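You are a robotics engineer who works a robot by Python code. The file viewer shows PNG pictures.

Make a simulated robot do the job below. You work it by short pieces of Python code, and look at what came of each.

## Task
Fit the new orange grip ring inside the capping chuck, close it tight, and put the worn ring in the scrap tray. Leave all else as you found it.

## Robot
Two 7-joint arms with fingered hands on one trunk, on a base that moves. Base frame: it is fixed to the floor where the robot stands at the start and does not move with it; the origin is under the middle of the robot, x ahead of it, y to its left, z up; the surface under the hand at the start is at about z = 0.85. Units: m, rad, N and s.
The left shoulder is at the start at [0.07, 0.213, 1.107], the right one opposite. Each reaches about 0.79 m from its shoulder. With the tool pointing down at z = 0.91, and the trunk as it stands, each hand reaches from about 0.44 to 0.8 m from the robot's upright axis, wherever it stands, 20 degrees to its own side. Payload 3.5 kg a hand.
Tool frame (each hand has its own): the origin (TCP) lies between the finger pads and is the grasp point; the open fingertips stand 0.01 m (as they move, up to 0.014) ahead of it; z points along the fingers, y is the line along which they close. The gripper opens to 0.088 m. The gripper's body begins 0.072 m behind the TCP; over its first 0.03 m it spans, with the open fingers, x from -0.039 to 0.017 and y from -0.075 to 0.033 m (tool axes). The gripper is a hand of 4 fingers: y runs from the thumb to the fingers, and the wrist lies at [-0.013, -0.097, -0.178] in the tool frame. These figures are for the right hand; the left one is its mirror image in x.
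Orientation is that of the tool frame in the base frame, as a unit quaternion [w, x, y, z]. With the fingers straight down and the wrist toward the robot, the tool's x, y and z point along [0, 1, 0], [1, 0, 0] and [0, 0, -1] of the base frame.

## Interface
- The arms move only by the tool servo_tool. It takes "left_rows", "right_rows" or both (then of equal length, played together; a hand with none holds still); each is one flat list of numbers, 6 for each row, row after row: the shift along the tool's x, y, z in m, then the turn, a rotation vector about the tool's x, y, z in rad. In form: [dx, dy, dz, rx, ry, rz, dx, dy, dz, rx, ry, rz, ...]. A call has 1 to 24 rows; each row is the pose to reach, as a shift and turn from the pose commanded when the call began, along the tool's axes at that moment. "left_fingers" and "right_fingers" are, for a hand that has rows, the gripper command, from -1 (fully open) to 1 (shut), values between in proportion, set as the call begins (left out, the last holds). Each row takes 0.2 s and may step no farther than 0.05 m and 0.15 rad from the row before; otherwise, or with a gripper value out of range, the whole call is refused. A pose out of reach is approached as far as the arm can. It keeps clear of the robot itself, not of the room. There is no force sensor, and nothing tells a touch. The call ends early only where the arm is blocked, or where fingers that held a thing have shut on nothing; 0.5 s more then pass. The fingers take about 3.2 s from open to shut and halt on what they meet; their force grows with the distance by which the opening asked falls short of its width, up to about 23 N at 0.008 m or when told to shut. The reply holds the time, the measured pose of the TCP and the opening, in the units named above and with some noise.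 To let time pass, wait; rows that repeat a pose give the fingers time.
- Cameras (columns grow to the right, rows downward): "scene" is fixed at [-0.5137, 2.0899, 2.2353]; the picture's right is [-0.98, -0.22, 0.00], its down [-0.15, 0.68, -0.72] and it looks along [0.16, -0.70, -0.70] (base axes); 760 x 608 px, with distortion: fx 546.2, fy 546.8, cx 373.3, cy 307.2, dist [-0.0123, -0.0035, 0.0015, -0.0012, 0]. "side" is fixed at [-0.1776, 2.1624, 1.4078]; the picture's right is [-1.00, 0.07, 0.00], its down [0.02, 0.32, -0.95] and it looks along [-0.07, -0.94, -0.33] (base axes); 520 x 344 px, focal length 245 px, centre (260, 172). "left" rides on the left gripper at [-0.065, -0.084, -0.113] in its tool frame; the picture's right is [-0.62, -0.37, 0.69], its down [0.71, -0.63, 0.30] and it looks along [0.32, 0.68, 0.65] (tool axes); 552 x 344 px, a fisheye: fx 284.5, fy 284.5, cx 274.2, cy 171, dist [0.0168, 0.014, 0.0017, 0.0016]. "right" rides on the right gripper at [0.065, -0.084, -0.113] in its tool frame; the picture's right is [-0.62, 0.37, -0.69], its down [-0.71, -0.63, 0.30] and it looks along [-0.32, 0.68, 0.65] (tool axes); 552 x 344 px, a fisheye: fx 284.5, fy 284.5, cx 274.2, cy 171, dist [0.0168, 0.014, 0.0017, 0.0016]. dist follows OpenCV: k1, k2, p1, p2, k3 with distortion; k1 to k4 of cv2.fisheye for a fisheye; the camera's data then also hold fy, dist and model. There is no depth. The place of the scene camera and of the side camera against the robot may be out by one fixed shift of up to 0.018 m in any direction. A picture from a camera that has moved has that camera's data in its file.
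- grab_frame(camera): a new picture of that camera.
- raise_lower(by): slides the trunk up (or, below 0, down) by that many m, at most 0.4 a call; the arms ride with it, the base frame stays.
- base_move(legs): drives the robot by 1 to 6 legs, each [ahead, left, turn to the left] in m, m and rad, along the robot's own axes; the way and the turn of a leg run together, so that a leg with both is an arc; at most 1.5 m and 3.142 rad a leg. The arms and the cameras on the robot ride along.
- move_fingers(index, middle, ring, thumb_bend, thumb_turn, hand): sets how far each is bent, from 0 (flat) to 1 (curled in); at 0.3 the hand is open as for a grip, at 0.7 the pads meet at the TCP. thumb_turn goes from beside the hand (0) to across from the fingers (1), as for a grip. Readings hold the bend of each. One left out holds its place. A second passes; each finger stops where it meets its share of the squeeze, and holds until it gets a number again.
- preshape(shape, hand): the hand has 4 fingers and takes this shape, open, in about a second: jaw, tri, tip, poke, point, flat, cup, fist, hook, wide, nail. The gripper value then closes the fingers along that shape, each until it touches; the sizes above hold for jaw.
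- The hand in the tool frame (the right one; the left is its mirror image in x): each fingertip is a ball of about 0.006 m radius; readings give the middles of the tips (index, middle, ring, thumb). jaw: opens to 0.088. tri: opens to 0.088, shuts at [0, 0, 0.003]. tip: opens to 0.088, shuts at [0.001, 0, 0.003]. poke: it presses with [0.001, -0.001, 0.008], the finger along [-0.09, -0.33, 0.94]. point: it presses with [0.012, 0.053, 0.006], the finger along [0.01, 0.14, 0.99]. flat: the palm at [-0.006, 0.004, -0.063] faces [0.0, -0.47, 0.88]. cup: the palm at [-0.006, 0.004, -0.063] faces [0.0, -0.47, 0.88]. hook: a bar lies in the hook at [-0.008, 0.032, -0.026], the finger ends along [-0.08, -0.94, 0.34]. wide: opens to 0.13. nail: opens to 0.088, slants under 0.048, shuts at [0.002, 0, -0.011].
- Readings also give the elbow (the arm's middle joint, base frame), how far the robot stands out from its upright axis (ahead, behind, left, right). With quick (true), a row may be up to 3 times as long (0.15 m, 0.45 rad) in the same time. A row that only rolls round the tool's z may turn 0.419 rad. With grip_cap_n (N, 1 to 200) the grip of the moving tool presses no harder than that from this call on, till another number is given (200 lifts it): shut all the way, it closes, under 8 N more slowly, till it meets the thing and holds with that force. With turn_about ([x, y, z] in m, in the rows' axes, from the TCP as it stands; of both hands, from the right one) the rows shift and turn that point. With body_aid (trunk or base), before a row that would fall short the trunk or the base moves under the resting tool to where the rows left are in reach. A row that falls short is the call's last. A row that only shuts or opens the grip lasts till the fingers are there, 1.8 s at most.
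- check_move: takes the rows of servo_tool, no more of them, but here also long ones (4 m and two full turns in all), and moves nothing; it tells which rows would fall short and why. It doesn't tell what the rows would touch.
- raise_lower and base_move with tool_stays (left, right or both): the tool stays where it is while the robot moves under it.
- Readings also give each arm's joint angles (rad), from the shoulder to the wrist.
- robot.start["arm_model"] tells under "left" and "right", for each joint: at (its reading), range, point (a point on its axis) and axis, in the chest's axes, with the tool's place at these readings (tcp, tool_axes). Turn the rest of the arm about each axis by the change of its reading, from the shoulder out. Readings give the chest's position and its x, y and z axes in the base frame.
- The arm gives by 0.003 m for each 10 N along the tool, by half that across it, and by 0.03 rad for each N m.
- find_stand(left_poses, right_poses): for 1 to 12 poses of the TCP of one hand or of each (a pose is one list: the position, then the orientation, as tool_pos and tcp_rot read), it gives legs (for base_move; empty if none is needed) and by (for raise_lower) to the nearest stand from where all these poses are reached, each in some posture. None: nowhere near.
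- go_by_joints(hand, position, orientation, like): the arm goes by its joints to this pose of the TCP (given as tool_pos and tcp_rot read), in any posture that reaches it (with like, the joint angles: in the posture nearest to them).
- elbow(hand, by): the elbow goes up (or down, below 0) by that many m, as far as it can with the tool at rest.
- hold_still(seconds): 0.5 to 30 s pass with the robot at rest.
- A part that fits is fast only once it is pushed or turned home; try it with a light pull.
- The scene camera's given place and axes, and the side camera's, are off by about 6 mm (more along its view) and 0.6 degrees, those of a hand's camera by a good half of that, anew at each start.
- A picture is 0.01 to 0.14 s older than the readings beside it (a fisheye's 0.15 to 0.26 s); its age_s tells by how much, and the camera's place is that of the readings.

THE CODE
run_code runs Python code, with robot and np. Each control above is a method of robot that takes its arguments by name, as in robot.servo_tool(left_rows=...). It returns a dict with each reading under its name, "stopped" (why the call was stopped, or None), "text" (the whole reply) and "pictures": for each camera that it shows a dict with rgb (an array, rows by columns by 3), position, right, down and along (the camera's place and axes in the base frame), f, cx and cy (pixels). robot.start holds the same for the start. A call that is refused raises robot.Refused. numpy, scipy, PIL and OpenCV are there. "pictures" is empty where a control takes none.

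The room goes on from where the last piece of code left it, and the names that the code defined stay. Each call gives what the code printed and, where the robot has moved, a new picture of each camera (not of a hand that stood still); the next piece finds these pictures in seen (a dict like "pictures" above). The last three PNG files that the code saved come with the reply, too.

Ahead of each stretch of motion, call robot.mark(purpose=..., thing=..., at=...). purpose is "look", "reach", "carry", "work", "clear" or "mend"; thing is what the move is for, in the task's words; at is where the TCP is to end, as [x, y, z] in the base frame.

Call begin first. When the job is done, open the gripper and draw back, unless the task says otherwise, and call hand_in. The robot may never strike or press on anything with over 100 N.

Request:
begin()

```text
The code runs in /workdir/runs/start0.
t: 0.0
left_tool_pos: [0.5178, 0.216, 1.153]
left_tcp_rot: [0.0, 0.707, 0.707, -0.001]
left_opening: 0.0874
left_shape: jaw
left_bend: [0.3, 0.3, 0.3, 0.3, 0.97]
left_fingertips: [[-0.0053, 0.0486, 0.0019], [0.0089, 0.05, 0.004], [0.0225, 0.0502, -0.0004], [0.0008, -0.05, 0.0011]]
left_joint angles: [2.923, 0.401, 0.49, 1.738, 0.735, -0.52, -0.368]
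left_elbow: [0.1563, 0.313, 1.3716]
right_tool_pos: [0.455, -0.1166, 1.0615]
right_tcp_rot: [0.0, 0.708, 0.706, 0.0]
right_opening: 0.0876
right_shape: jaw
right_bend: [0.3, 0.3, 0.3, 0.3, 0.97]
right_fingertips: [[0.0045, 0.049, 0.0016], [-0.0085, 0.05, 0.0028], [-0.0224, 0.0496, 0.0004], [0.0001, -0.0497, 0.0011]]
right_joint angles: [2.763, 0.412, 0.883, 2.143, 0.939, -0.194, 0.047]
right_elbow: [0.1912, -0.3078, 1.3605]
trunk travel left (down, up): [-0.67, 0.17]
robot x, y, heading: [0.0011, -0.0015, -0.002]
stands out: [0.583, 0.265, 0.388, 0.381]
chest position: [0.0026, 0.0001, 1.1065]
chest axes: [[1.0, 0.0, -0.0025], [0.0, 1.0, -0.0003], [0.0025, 0.0003, 1.0]]
at 0 s; pictures: scene, right, left, side
```

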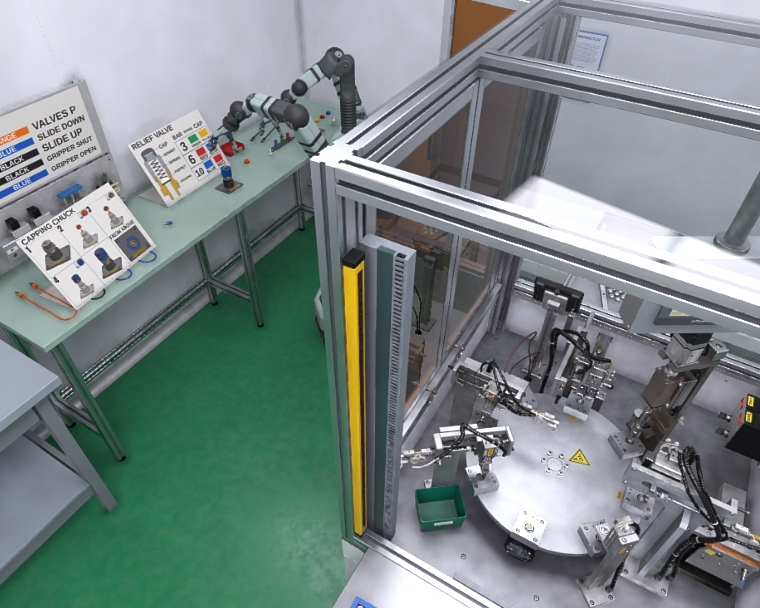

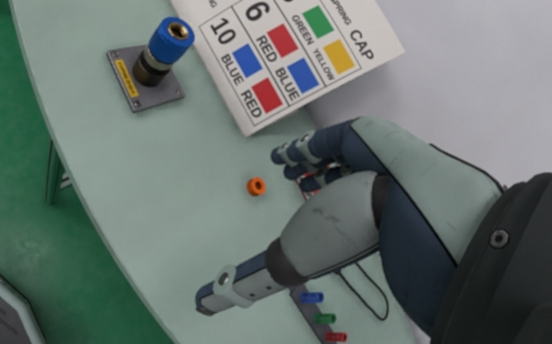

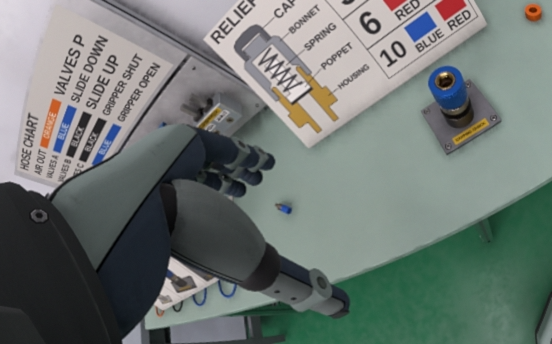

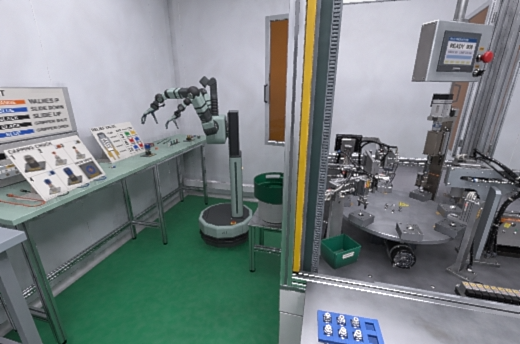

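```python
from PIL import Image
import cv2, os
print(os.getcwd())
S=robot.start
print(S.keys())
for k,v in S['pictures'].items():
    print(k,{a:(b if a!='rgb' else b.shape) for a,b in v.items()})
def crop(p,box,s,name):
    im=Image.fromarray(p['rgb'] if isinstance(p,dict) else p).crop(box)
    im=im.resize((int(im.width*s),int(im.height*s)),Image.BICUBIC); im.save(name); return im
P=S['pictures']
crop(P['scene'],(0,170,180,320),7,'a.png')
crop(P['scene'],(170,80,350,220),7,'b.png')
crop(P['side'],(0,110,220,210),6,'c.png')
print(S['arm_model'])
```

```text
/workdir/runs/start0
dict_keys(['stopped', 'text', 't', 'left_tool_pos', 'left_tcp_rot', 'left_opening', 'left_shape', 'left_bend', 'left_fingertips', 'left_joint angles', 'left_elbow', 'right_tool_pos', 'right_tcp_rot', 'right_opening', 'right_shape', 'right_bend', 'right_fingertips', 'right_joint angles', 'right_elbow', 'trunk travel left (down, up)', 'robot x, y, heading', 'stands out', 'chest position', 'chest axes', 'pictures', 'arm_model'])
scene {'position': array([-0.5137,  2.0899,  2.2353]), 'right': array([-0.9759, -0.2183,  0.    ]), 'down': array([-0.1524,  0.6812, -0.7161]), 'along': array([ 0.1563, -0.6988, -0.698 ]), 'f': 546.2, 'cx': 373.3, 'cy': 307.2, 'fy': 546.8, 'dist': array([-0.0123, -0.0035,  0.0015, -0.0012,  0.    ]), 'model': 'radial', 'age_s': 0.078, 'rgb': (608, 760, 3)}
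right {'position': array([ 0.3702, -0.0501,  1.175 ]), 'right': array([ 0.3698, -0.619 ,  0.6929]), 'down': array([-0.6306, -0.7148, -0.3022]), 'along': array([ 0.6824, -0.3252, -0.6547]), 'f': 284.5, 'cx': 274.2, 'cy': 171.0, 'fy': 284.5, 'dist': array([0.0168, 0.014 , 0.0017, 0.0016]), 'model': 'fisheye', 'age_s': 0.23, 'rgb': (344, 552, 3)}
left {'position': array([0.4357, 0.1528, 1.2647]), 'right': array([-0.3696, -0.6198, -0.6923]), 'down': array([-0.6299,  0.7148, -0.3036]), 'along': array([ 0.6831,  0.3239, -0.6546]), 'f': 284.5, 'cx': 274.2, 'cy': 171.0, 'fy': 284.5, 'dist': array([0.0168, 0.014 , 0.0017, 0.0016]), 'model': 'fisheye', 'age_s': 0.195, 'rgb': (344, 552, 3)}
side {'position': array([-0.1776,  2.1624,  1.4078]), 'right': array([-0.9974,  0.0716,  0.    ]), 'down': array([ 0.0233,  0.3243, -0.9457]), 'along': array([-0.0677, -0.9432, -0.3251]), 'f': 245.0, 'cx': 260.0, 'cy': 172.0, 'age_s': 0.075, 'rgb': (344, 520, 3)}
{'left': {'at': [2.92343, 0.40073, 0.49044, 1.73765, 0.73478, -0.51993, -0.36844], 'range': [[-1.15192, 2.96706], [-0.40143, 2.56563], [-2.56563, 2.56563], [0.03491, 2.51327], [-1.46608, 1.46608], [-2.00713, 2.00713], [-3.00197, 3.00197]], 'point': [[0.0672, 0.1451, 0.0004], [0.0672, 0.2126, 0.0004], [0.0847, 0.2471, 0.08], [0.1515, 0.3151, 0.2656], [0.351, 0.215, 0.256], [0.4157, 0.228, 0.2263], [0.449, 0.228, 0.1825]], 'axis': [[0.0, -1.0, -0.0003], [-0.9768, -0.0001, 0.214], [-0.1971, -0.3898, -0.8995], [0.3865, 0.8123, -0.4367], [0.344, 0.3124, 0.8855], [0.2869, -0.9329, 0.2177], [-0.605, -0.0003, 0.7962]], 'slides': [False, False, False, False, False, False, False], 'tcp': [0.5133, 0.2154, 0.0489], 'tool_axes': [[-0.0001, 1.0, 0.0003], [1.0, 0.0001, 0.004], [0.004, 0.0003, -1.0]]}, 'right': {'at': [2.76303, 0.4119, 0.88226, 2.14274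, 0.93951, -0.19321, 0.04747], 'range': [[-1.15192, 2.96706], [-0.40143, 2.56563], [-2.56563, 2.56563], [0.03491, 2.51327], [-1.46608, 1.46608], [-2.00713, 2.00713], [-3.00197, 3.00197]], 'point': [[0.0672, -0.1457, 0.0003], [0.0672, -0.2132, 0.0003], [0.097, -0.2486, 0.0757], [0.1869, -0.3109, 0.2533], [0.297, -0.1297, 0.1828], [0.351, -0.129, 0.1347], [0.3843, -0.129, 0.091]], 'axis': [[0.0, -1.0, -0.0003], [0.9301, 0.0001, -0.3672], [0.3365, -0.4005, 0.8523], [-0.6249, 0.5821, 0.5203], [-0.6642, -0.0462, -0.7461], [0.0375, -0.9989, 0.0284], [0.6051, 0.0001, -0.7961]], 'slides': [False, False, False, False, False, False, False], 'tcp': [0.4486, -0.1164, -0.0427], 'tool_axes': [[0.0002, 1.0, 0.0003], [1.0, -0.0002, 0.0041], [0.0041, 0.0003, -1.0]]}}
at 0 s; pictures: a.png, b.png, c.png
```

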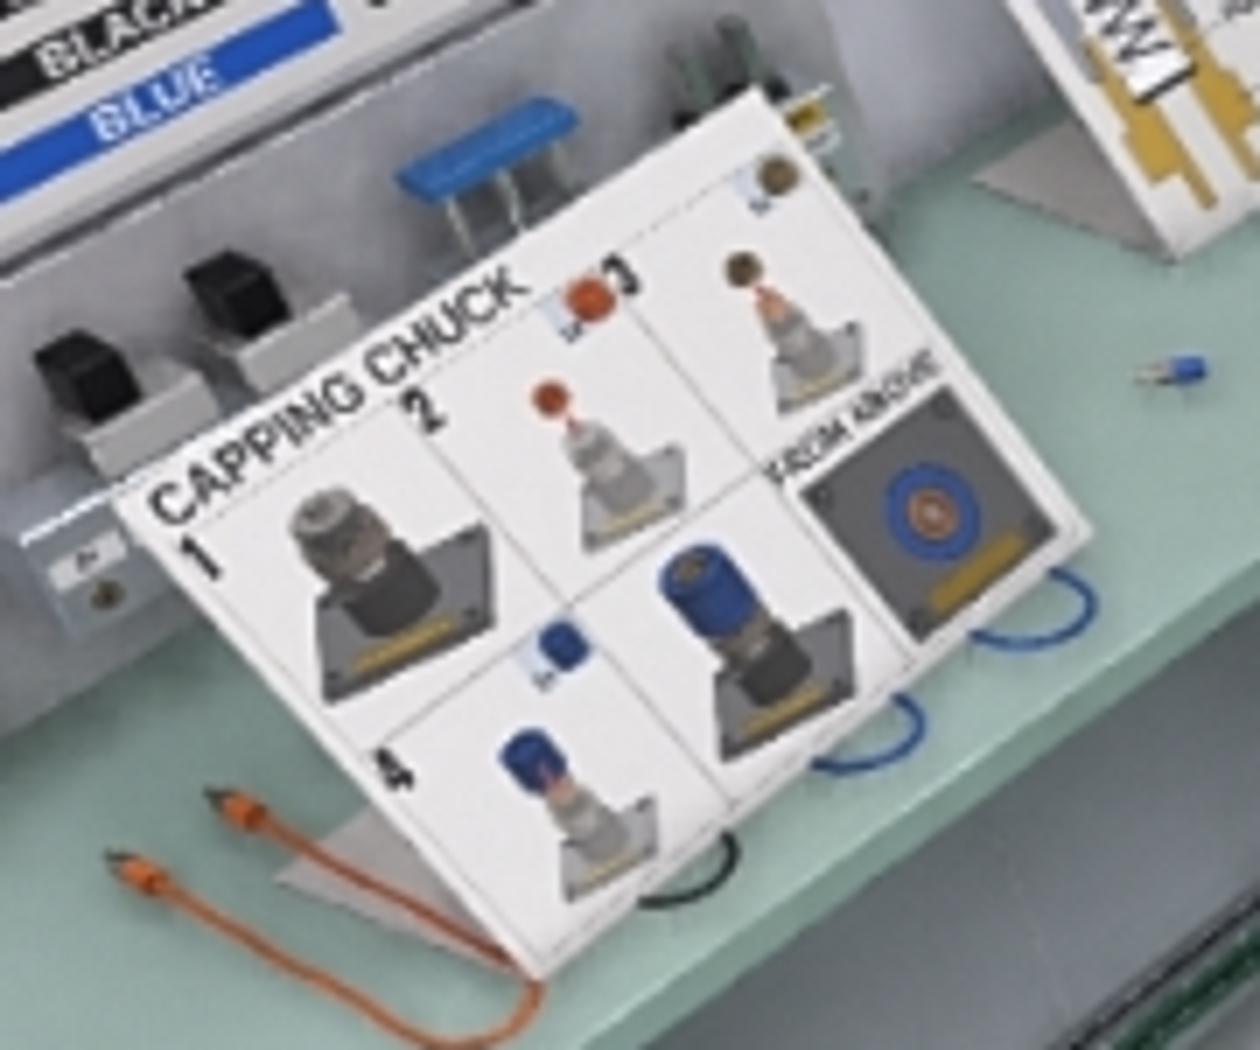

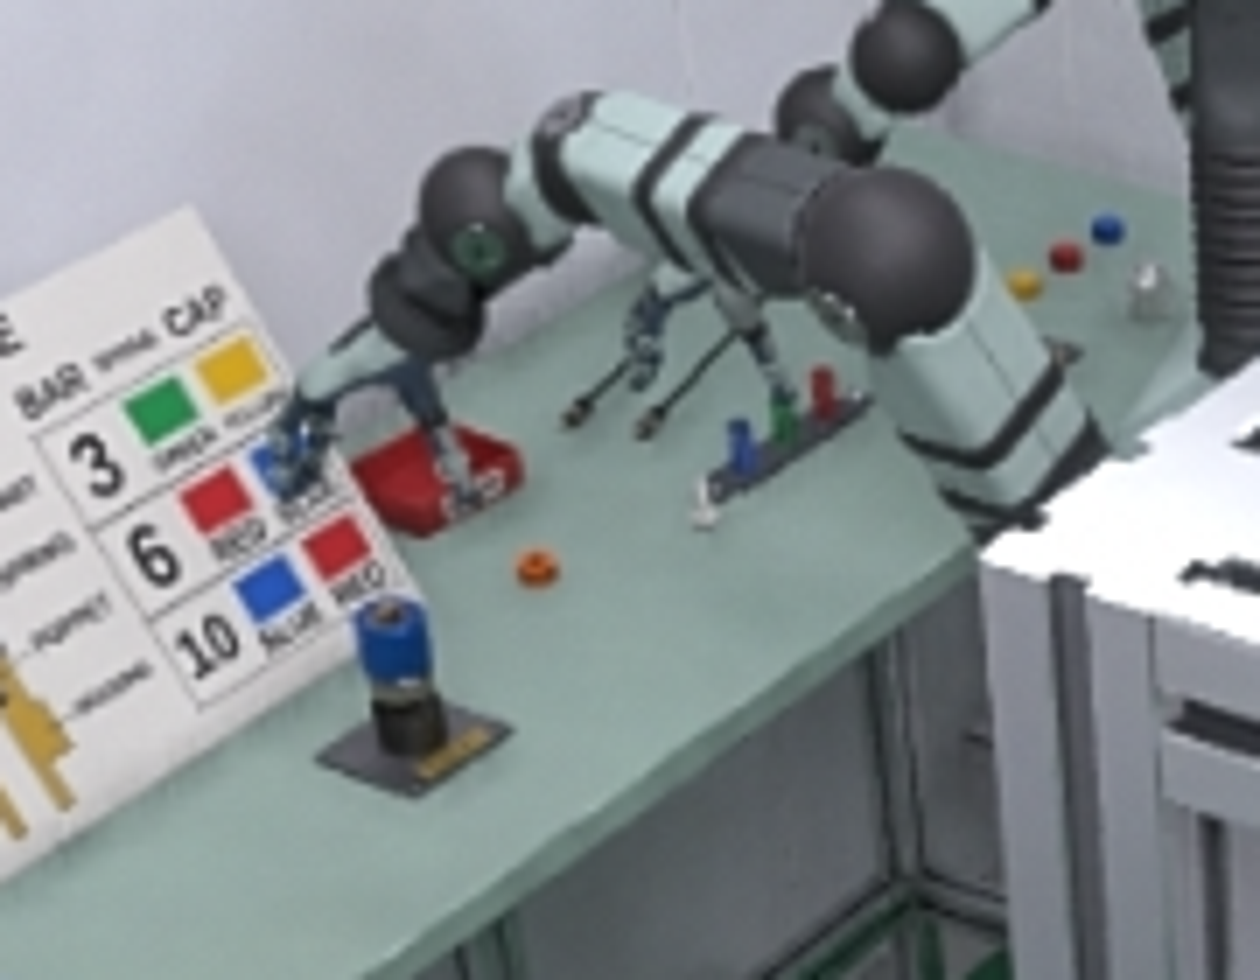

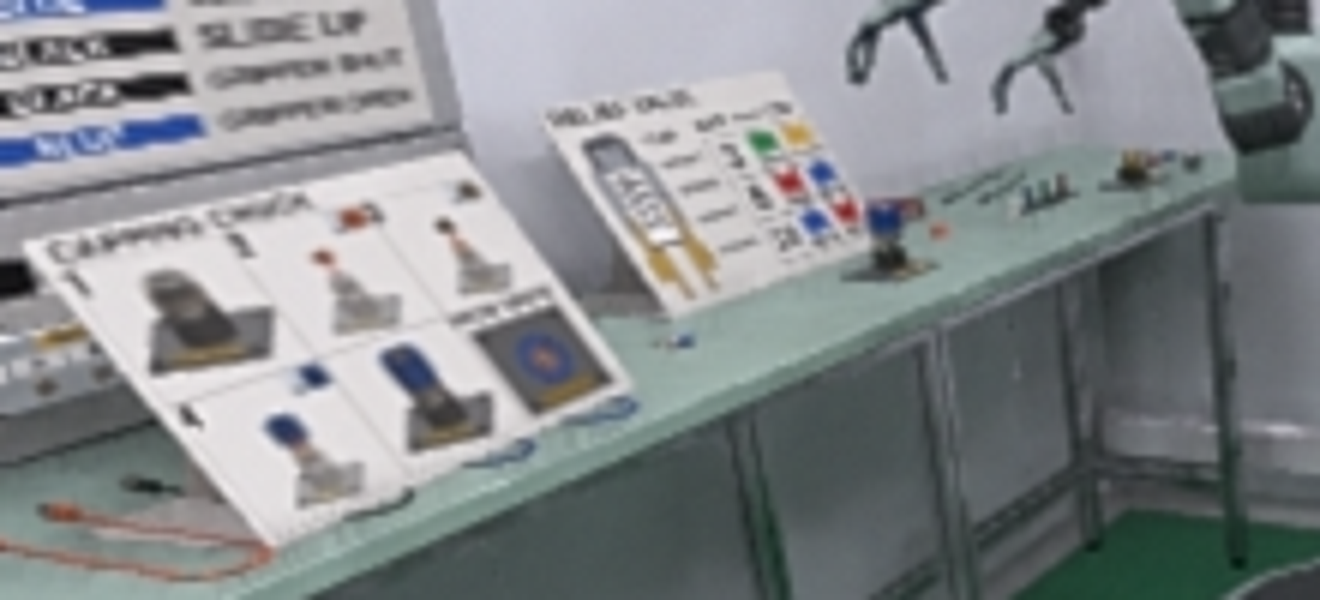

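```python
def avg(cam,n=8):
    acc=None
    for i in range(n):
        r=robot.grab_frame(camera=cam)
        p=r['pictures'][cam]
        acc=p['rgb'].astype(np.float32) if acc is None else acc+p['rgb']
    p=dict(p); p['rgb']=np.clip(acc/n+0.5,0,255).astype(np.uint8); p['t']=r.get('t')
    return p
A0={c:avg(c) for c in ['scene','left','right','side']}
print(A0['side']['t'])
crop(A0['scene'],(10,175,165,315),8,'a.png')
crop(A0['right'],(90,0,330,220),5,'b.png')
crop(A0['left'],(390,0,552,170),6,'c.png')
```

```text
None
at 0 s; pictures: a.png, b.png, c.png
```

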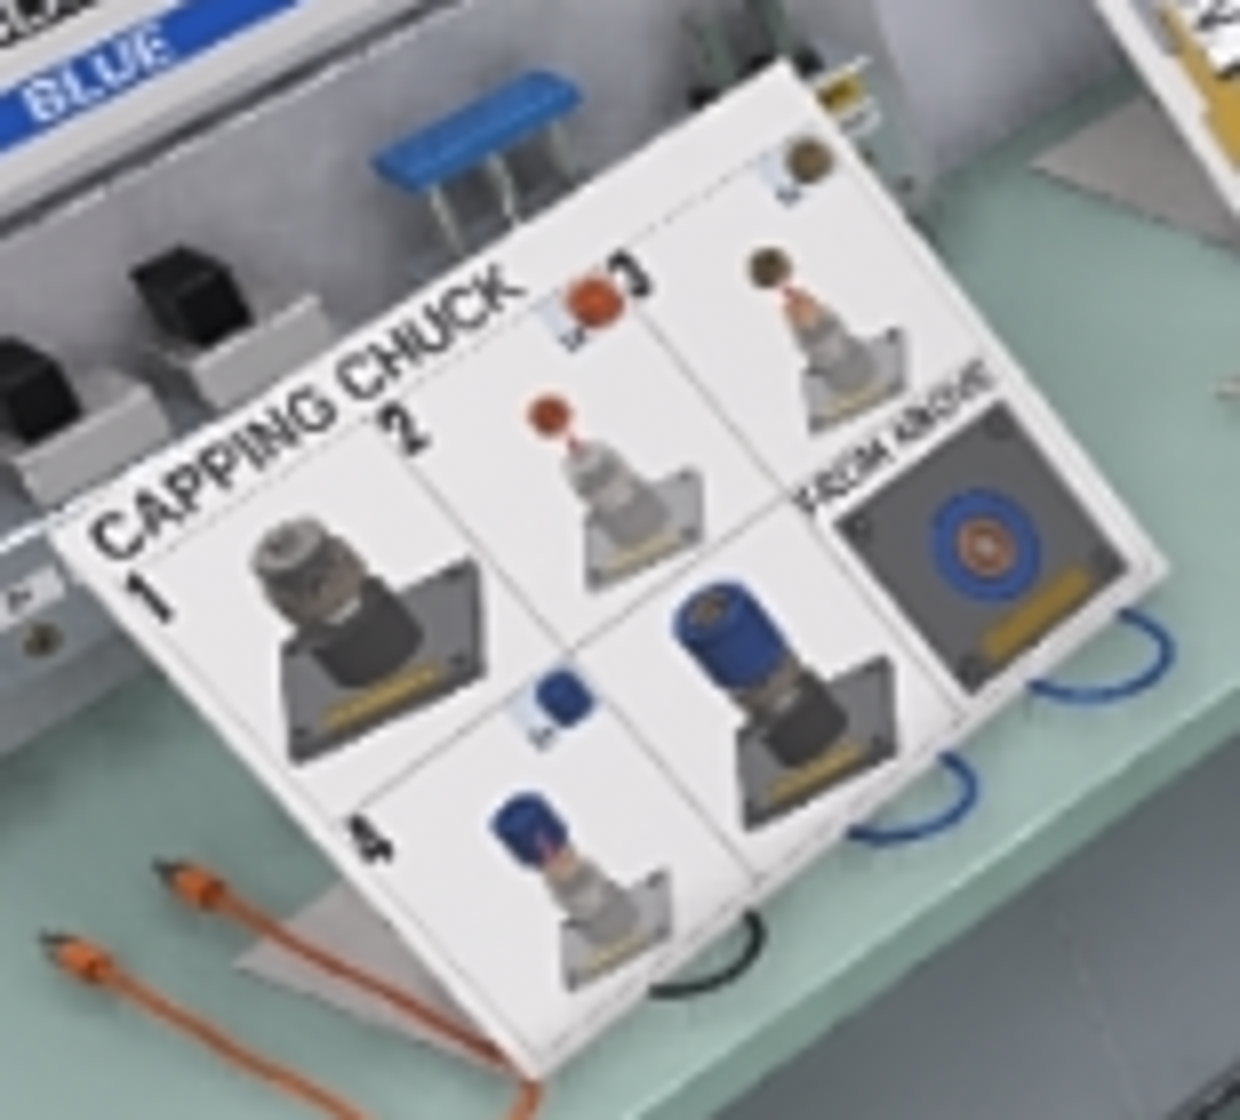

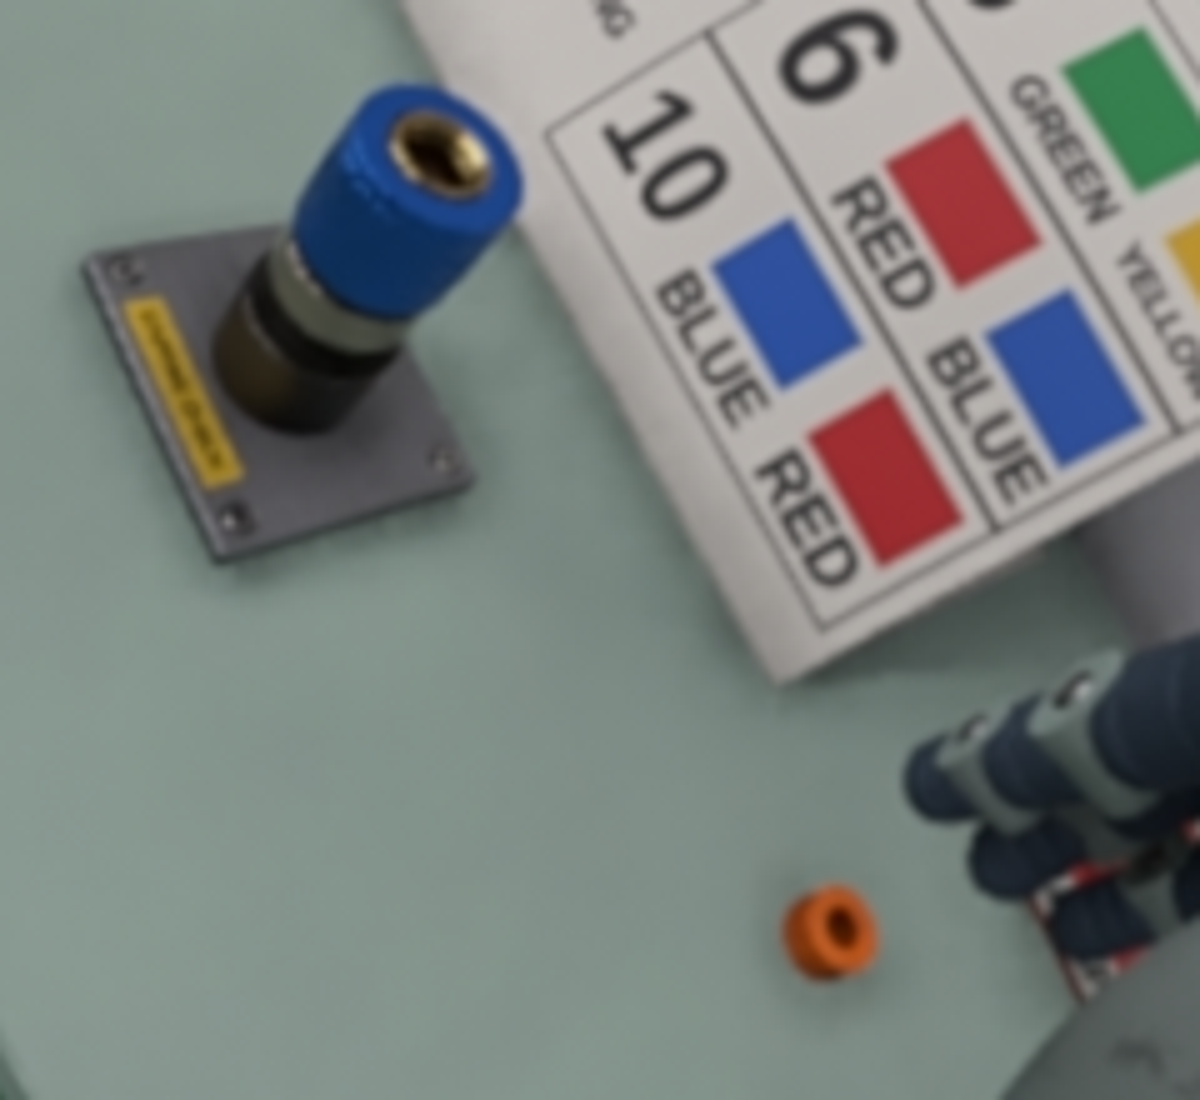

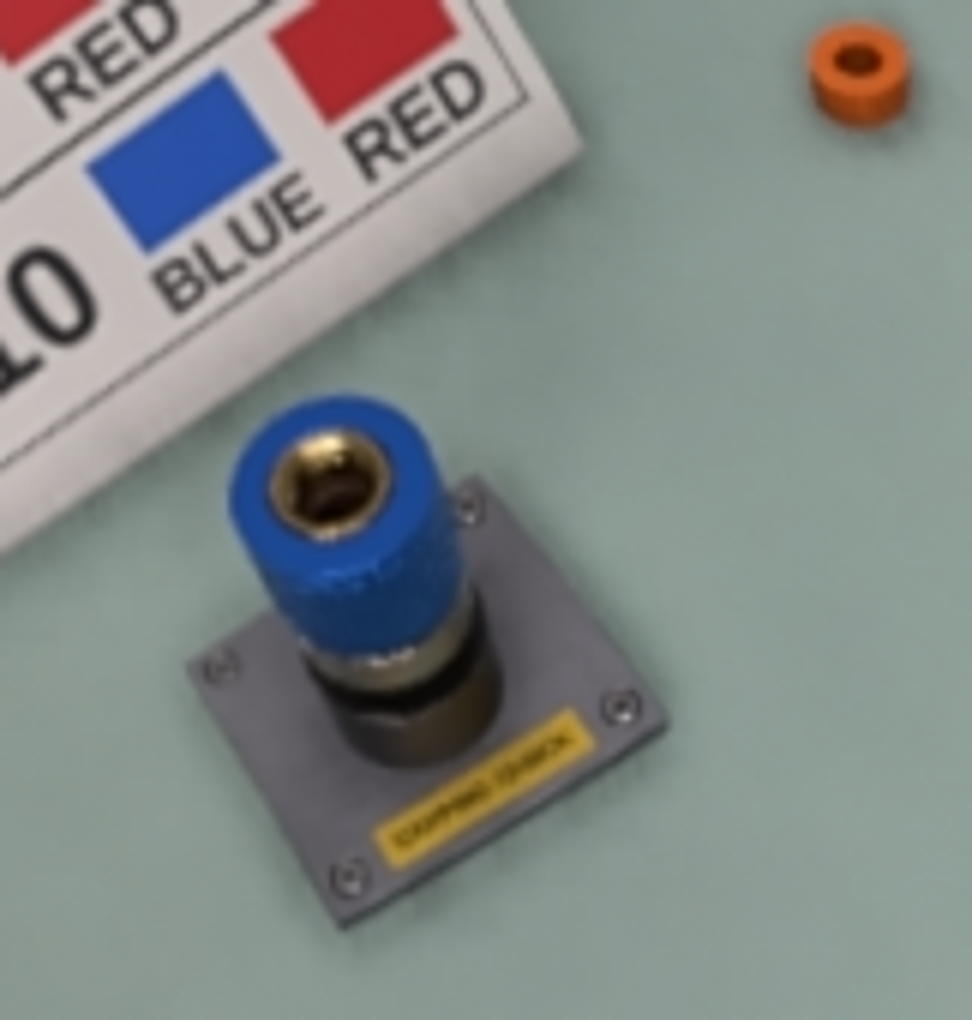

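```python
from scipy.spatial.transform import Rotation as Rot
from scipy.optimize import least_squares
np.set_printoptions(precision=4,suppress=True,linewidth=160)
def KD(p):
    K=np.array([[p['f'],0,p['cx']],[0,p.get('fy',p['f']),p['cy']],[0,0,1.]])
    return K,np.array(p.get('dist',np.zeros(5)),float)
def Rc(p):
    R=np.array([p['right'],p['down'],p['along']],float).T
    u,s,vt=np.linalg.svd(R); return u@vt
def ray(p,uv):
    K,D=KD(p); pt=np.array(uv,float).reshape(-1,1,2)
    if p.get('model')=='fisheye': n=cv2.fisheye.undistortPoints(pt,K,D)
    else: n=cv2.undistortPoints(pt,K,D)
    d=np.c_[n.reshape(-1,2),np.ones(len(pt))]@Rc(p).T
    d/=np.linalg.norm(d,axis=1)[:,None]
    return d[0] if np.ndim(uv)==1 else d
def proj(p,X):
    K,D=KD(p); X=np.asarray(X,float); Xc=(X.reshape(-1,3)-p['position'])@Rc(p)
    if p.get('model')=='fisheye':
        r=np.hypot(Xc[:,0],Xc[:,1]); th=np.arctan2(r,Xc[:,2])
        td=th*(1+D[0]*th**2+D[1]*th**4+D[2]*th**6+D[3]*th**8)
        uv=np.c_[K[0,0]*td*Xc[:,0]/np.maximum(r,1e-12)+K[0,2],K[1,1]*td*Xc[:,1]/np.maximum(r,1e-12)+K[1,2]]
    else:
        x=Xc[:,0]/Xc[:,2];y=Xc[:,1]/Xc[:,2];r2=x*x+y*y
        k=1+D[0]*r2+D[1]*r2**2+D[4]*r2**3
        uv=np.c_[K[0,0]*(x*k+2*D[2]*x*y+D[3]*(r2+2*x*x))+K[0,2],K[1,1]*(y*k+D[2]*(r2+2*y*y)+2*D[3]*x*y)+K[1,2]]
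    return uv[0] if X.ndim==1 else uv
def onz(p,uv,z):
    d=ray(p,uv); o=np.array(p['position']); 
    return o+d*((z-o[2])/d[...,2])[...,None] if d.ndim>1 else o+d*(z-o[2])/d[2]
def tri(obs):
    A=np.zeros((3,3));b=np.zeros(3)
    for p,uv in obs:
        d=ray(p,uv);M=np.eye(3)-np.outer(d,d);A+=M;b+=M@p['position']
    X=np.linalg.solve(A,b)
    return X,[np.round(proj(p,X)-uv,1) for p,uv in obs]
def px(box,s,u,v): return np.array([box[0]+(u+0.5)/s-0.5,box[1]+(v+0.5)/s-0.5])
R_,L_,SC,SD=A0['right'],A0['left'],A0['scene'],A0['side']
br=lambda u,v:px((90,0),5,u,v); bl=lambda u,v:px((390,0),6,u,v); bs=lambda u,v:px((170,80),7,u,v)
for n,a,b,c in [('top',(440,155),(331,484),(390,612)),('ring',(841,926),(858,61),(537,563)),('screw FL',(124,270),(348,876),None),('screw FR',(235,519),(622,706),None),('screw BR',(444,461),(467,505),None),('boardcorner',(780,686),(583,150),None),('plateFR',(220,557),(668,720),(513,729)),('plateFL',(87,260),(342,920),(413,797))]:
    X,e=tri([(R_,br(*a)),(L_,bl(*b))]); print(n,X,e, None if c is None else proj(SC,X)-bs(*c))
# tray
for q in [(353,462),(455,422),(520,452),(425,497)]: print(onz(SC,bs(*q),0.88))
for q in [(425,535),(522,483)]: print(onz(SC,bs(*q),0.85))
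# rectify
src=np.float32([px((10,175),8,*q) for q in [(48,530),(785,60),(1170,565),(535,1080)]])
dst=np.float32([(0,0),(1400,0),(1400,1000),(0,1000)])
H=cv2.getPerspectiveTransform(src,dst)
Image.fromarray(cv2.warpPerspective(SC['rgb'],H,(1400,1000),flags=cv2.INTER_LANCZOS4)).save('a.png')
crop(R_,(230,100,440,344),5,'b.png')
crop(L_,(100,200,350,344),5,'c.png')
```

```text
top [0.6323 0.04   0.9557] [array([ 1.2, -0.3]), array([0.4, 1.1])] [ 1.9002 -2.329 ]
ring [ 0.6427 -0.1903  0.869 ] [array([ 0.3, -0.1]), array([0.1, 0.3])] [ 0.885  -2.9454]
screw FL [0.612  0.0891 0.8639] [array([ 1.5, -0.4]), array([0.5, 1.3])] None
screw FR [0.5869 0.0124 0.8635] [array([ 1.5, -0.4]), array([0.5, 1.3])] None
screw BR [ 0.6549 -0.0093  0.8633] [array([ 1.3, -0.4]), array([0.5, 1.2])] None
boardcorner [ 0.7012 -0.1308  0.8591] [array([ 0., -0.]), array([0., 0.])] None
plateFR [0.5768 0.0073 0.8611] [array([ 1.2, -0.4]), array([0.4, 1.1])] [ 1.7642 -3.3183]
plateFL [0.6062 0.0981 0.8618] [array([ 1.5, -0.4]), array([0.5, 1.3])] [ 2.5408 -3.7101]
[ 0.8142 -0.2526  0.88  ]
[ 0.7656 -0.326   0.88  ]
[ 0.7005 -0.293   0.88  ]
[ 0.7417 -0.2151  0.88  ]
[ 0.7468 -0.2136  0.85  ]
[ 0.7076 -0.3014  0.85  ]
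at 0 s; pictures: a.png, b.png, c.png
```

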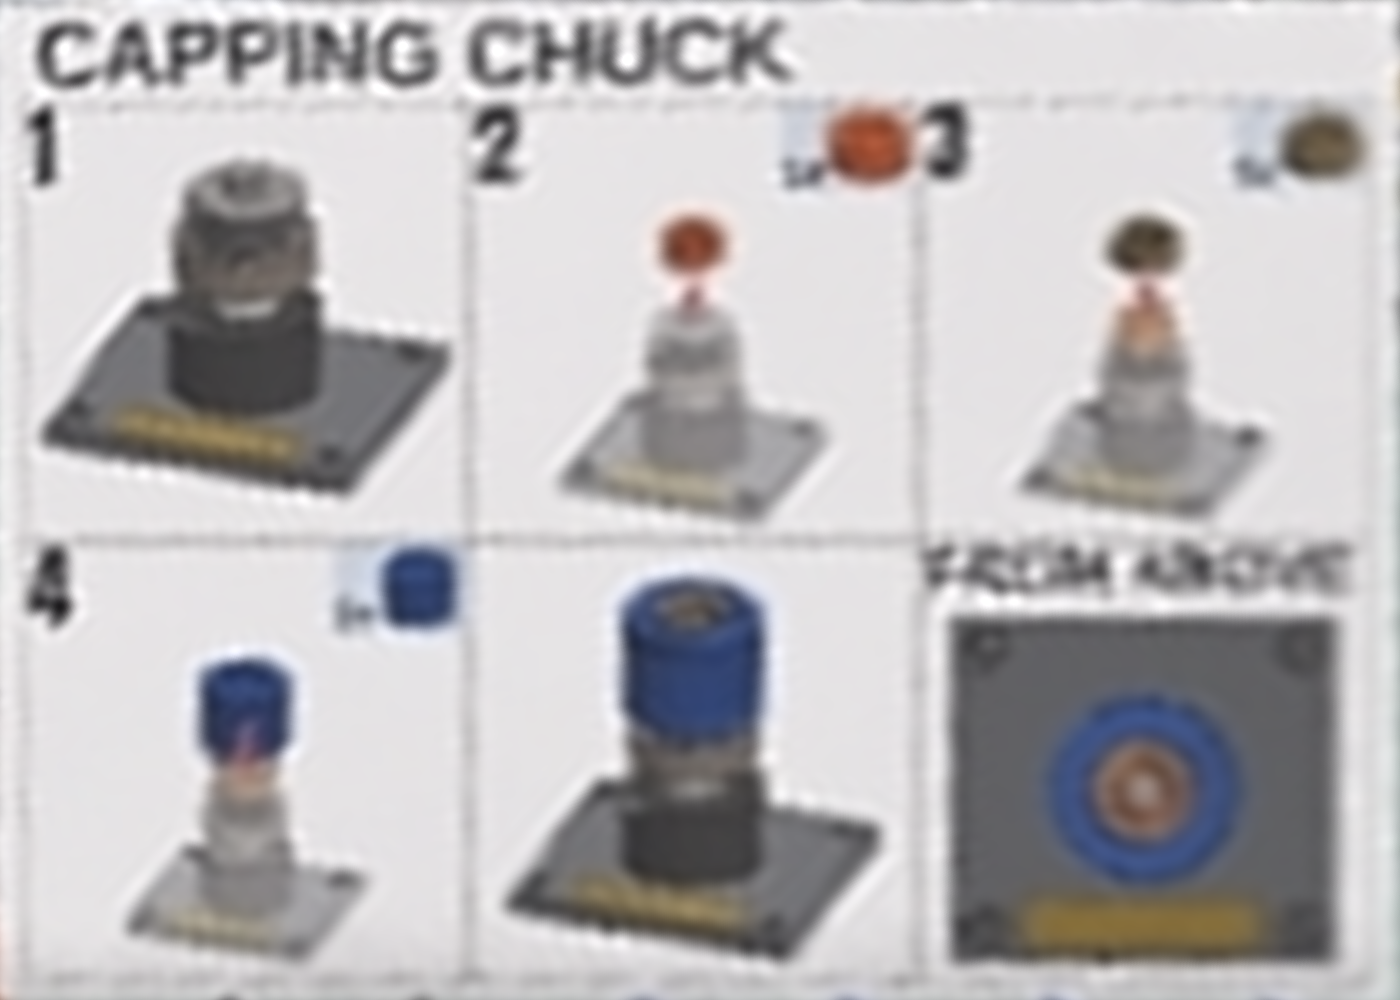

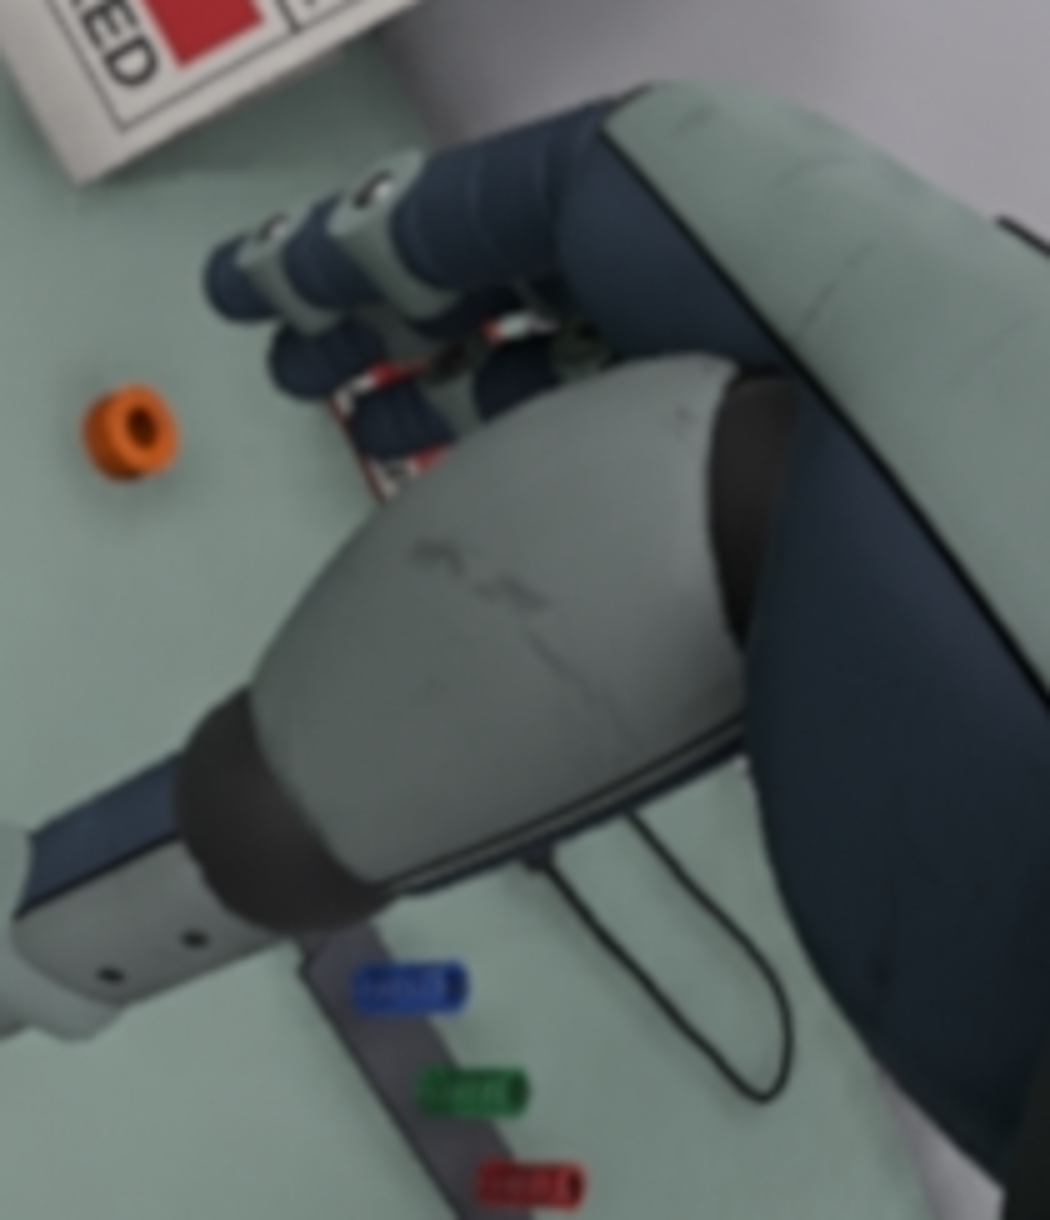

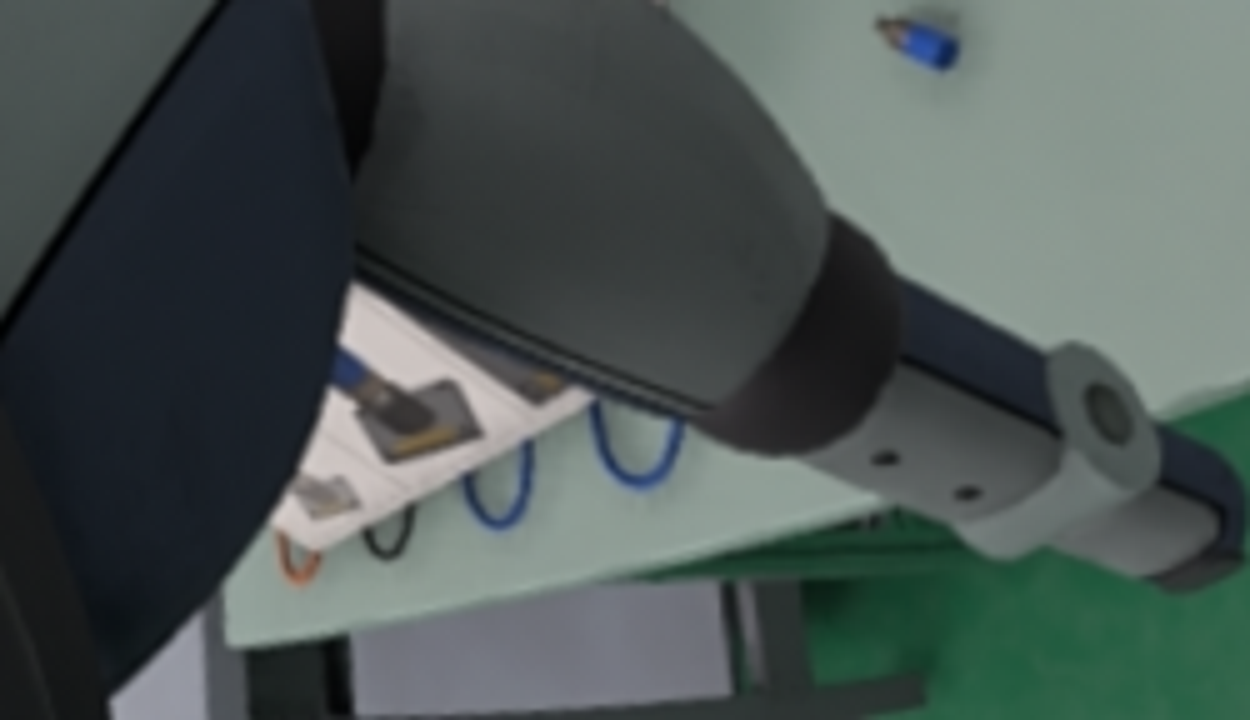

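```python
def ortho(p,z,xr,yr,res):
    xs=np.arange(xr[1],xr[0],-res); ys=np.arange(yr[1],yr[0],-res)
    X,Y=np.meshgrid(xs,ys,indexing='ij')
    uv=proj(p,np.c_[X.ravel(),Y.ravel(),np.full(X.size,z)]).astype(np.float32).reshape(X.shape+(2,))
    return cv2.remap(p['rgb'],uv[...,0],uv[...,1],cv2.INTER_CUBIC)
def grid(im,xr,yr,res,step):
    im=im.copy()
    for x in np.arange(np.ceil(xr[0]/step)*step,xr[1],step):
        r=int(round((xr[1]-x)/res)); cv2.line(im,(0,r),(im.shape[1],r),(255,255,0),1); cv2.putText(im,'%.3f'%x,(0,r-2),0,0.4,(255,255,255))
    for y in np.arange(np.ceil(yr[0]/step)*step,yr[1],step):
        c=int(round((yr[1]-y)/res)); cv2.line(im,(c,0),(c,im.shape[0]),(255,255,0),1); cv2.putText(im,'%.3f'%y,(c+2,12),0,0.4,(255,255,255))
    return im
xr,yr=(0.3,1.0),(-0.6,0.6)
for n,p in [('a',R_),('b',L_),('c',SC)]:
    Image.fromarray(grid(ortho(p,0.853,xr,yr,0.001),xr,yr,0.001,0.1)).save(n+'.png')
def q2R(q): return Rot.from_quat([q[1],q[2],q[3],q[0]])
def R2q(R): q=R.as_quat(); return [q[3],q[0],q[1],q[2]]
R0=Rot.from_matrix(np.array([[0,1,0],[1,0,0],[0,0,-1.]]).T)
def Ryaw(a): return Rot.from_euler('z',a,degrees=True)*R0
def rel(p0,Ra,p,R): return list(Ra.inv().apply(np.array(p)-p0))+list((Ra.inv()*R).as_rotvec())
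for h in ['left','right']:
    p0=np.array(S[h+'_tool_pos']);Ra=q2R(S[h+'_tcp_rot'])
    for sg in (1,-1):
        rows=[]
        for a in range(0,180,15): rows+=rel(p0,Ra,[0.632,0.04,0.935],Ryaw(sg*a))
        r=robot.check_move(**{h+'_rows':rows}); print(h,sg,r['text'])
```

```text
left 1 left hand would fall short: row 4, 5, 6, 7, 8, 9, 10, 11, 12 (row 4: the arm would meet the robot's body; short by 0.0 m and 0.122 rad; no clear posture reaches the last pose from here; it does with the base 0.2 m ahead and 0.0 to the left; with body_aid the robot looks for a place from which the rows are in reach)
left fingertips at the last pose, as now bent (base frame): [[0.586, 0.058, 0.933], [0.582, 0.044, 0.932], [0.578, 0.031, 0.935], [0.681, 0.027, 0.934]]
left -1 left hand would fall short: row 8, 9, 10, 11, 12 (row 8: the arm is stretched; short by 0.001 m and 0.14 rad; no clear posture reaches the last pose from here; it does with the base 0.2 m ahead and 0.0 to the left; with body_aid the robot looks for a place from which the rows are in reach)
left fingertips at the last pose, as now bent (base frame): [[0.584, 0.032, 0.933], [0.586, 0.018, 0.932], [0.59, 0.005, 0.935], [0.681, 0.053, 0.934]]
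right 1 right hand would fall short: row 8, 9, 10, 11, 12 (row 8: the arm is stretched; short by 0.002 m and 0.262 rad; no clear posture reaches the last pose from here; it does with the base 0.2 m ahead and 0.0 to the left; with body_aid the robot looks for a place from which the rows are in reach)
right fingertips at the last pose, as now bent (base frame): [[0.581, 0.049, 0.934], [0.583, 0.062, 0.933], [0.587, 0.076, 0.936], [0.678, 0.028, 0.935]]
right -1 right hand would fall short: row 3, 5, 6, 7, 8, 9, 10, 11, 12 (row 3: joint 2 at its end (1 is at the shoulder); short by 0.0 m and 0.209 rad; no clear posture reaches the last pose from here; it does with the base 0.2 m ahead and 0.0 to the left; with body_aid the robot looks for a place from which the rows are in reach)
right fingertips at the last pose, as now bent (base frame): [[0.583, 0.023, 0.934], [0.579, 0.037, 0.933], [0.575, 0.05, 0.936], [0.678, 0.054, 0.935]]
at 0 s; pictures: scene, side, a.png, b.png, c.png
```

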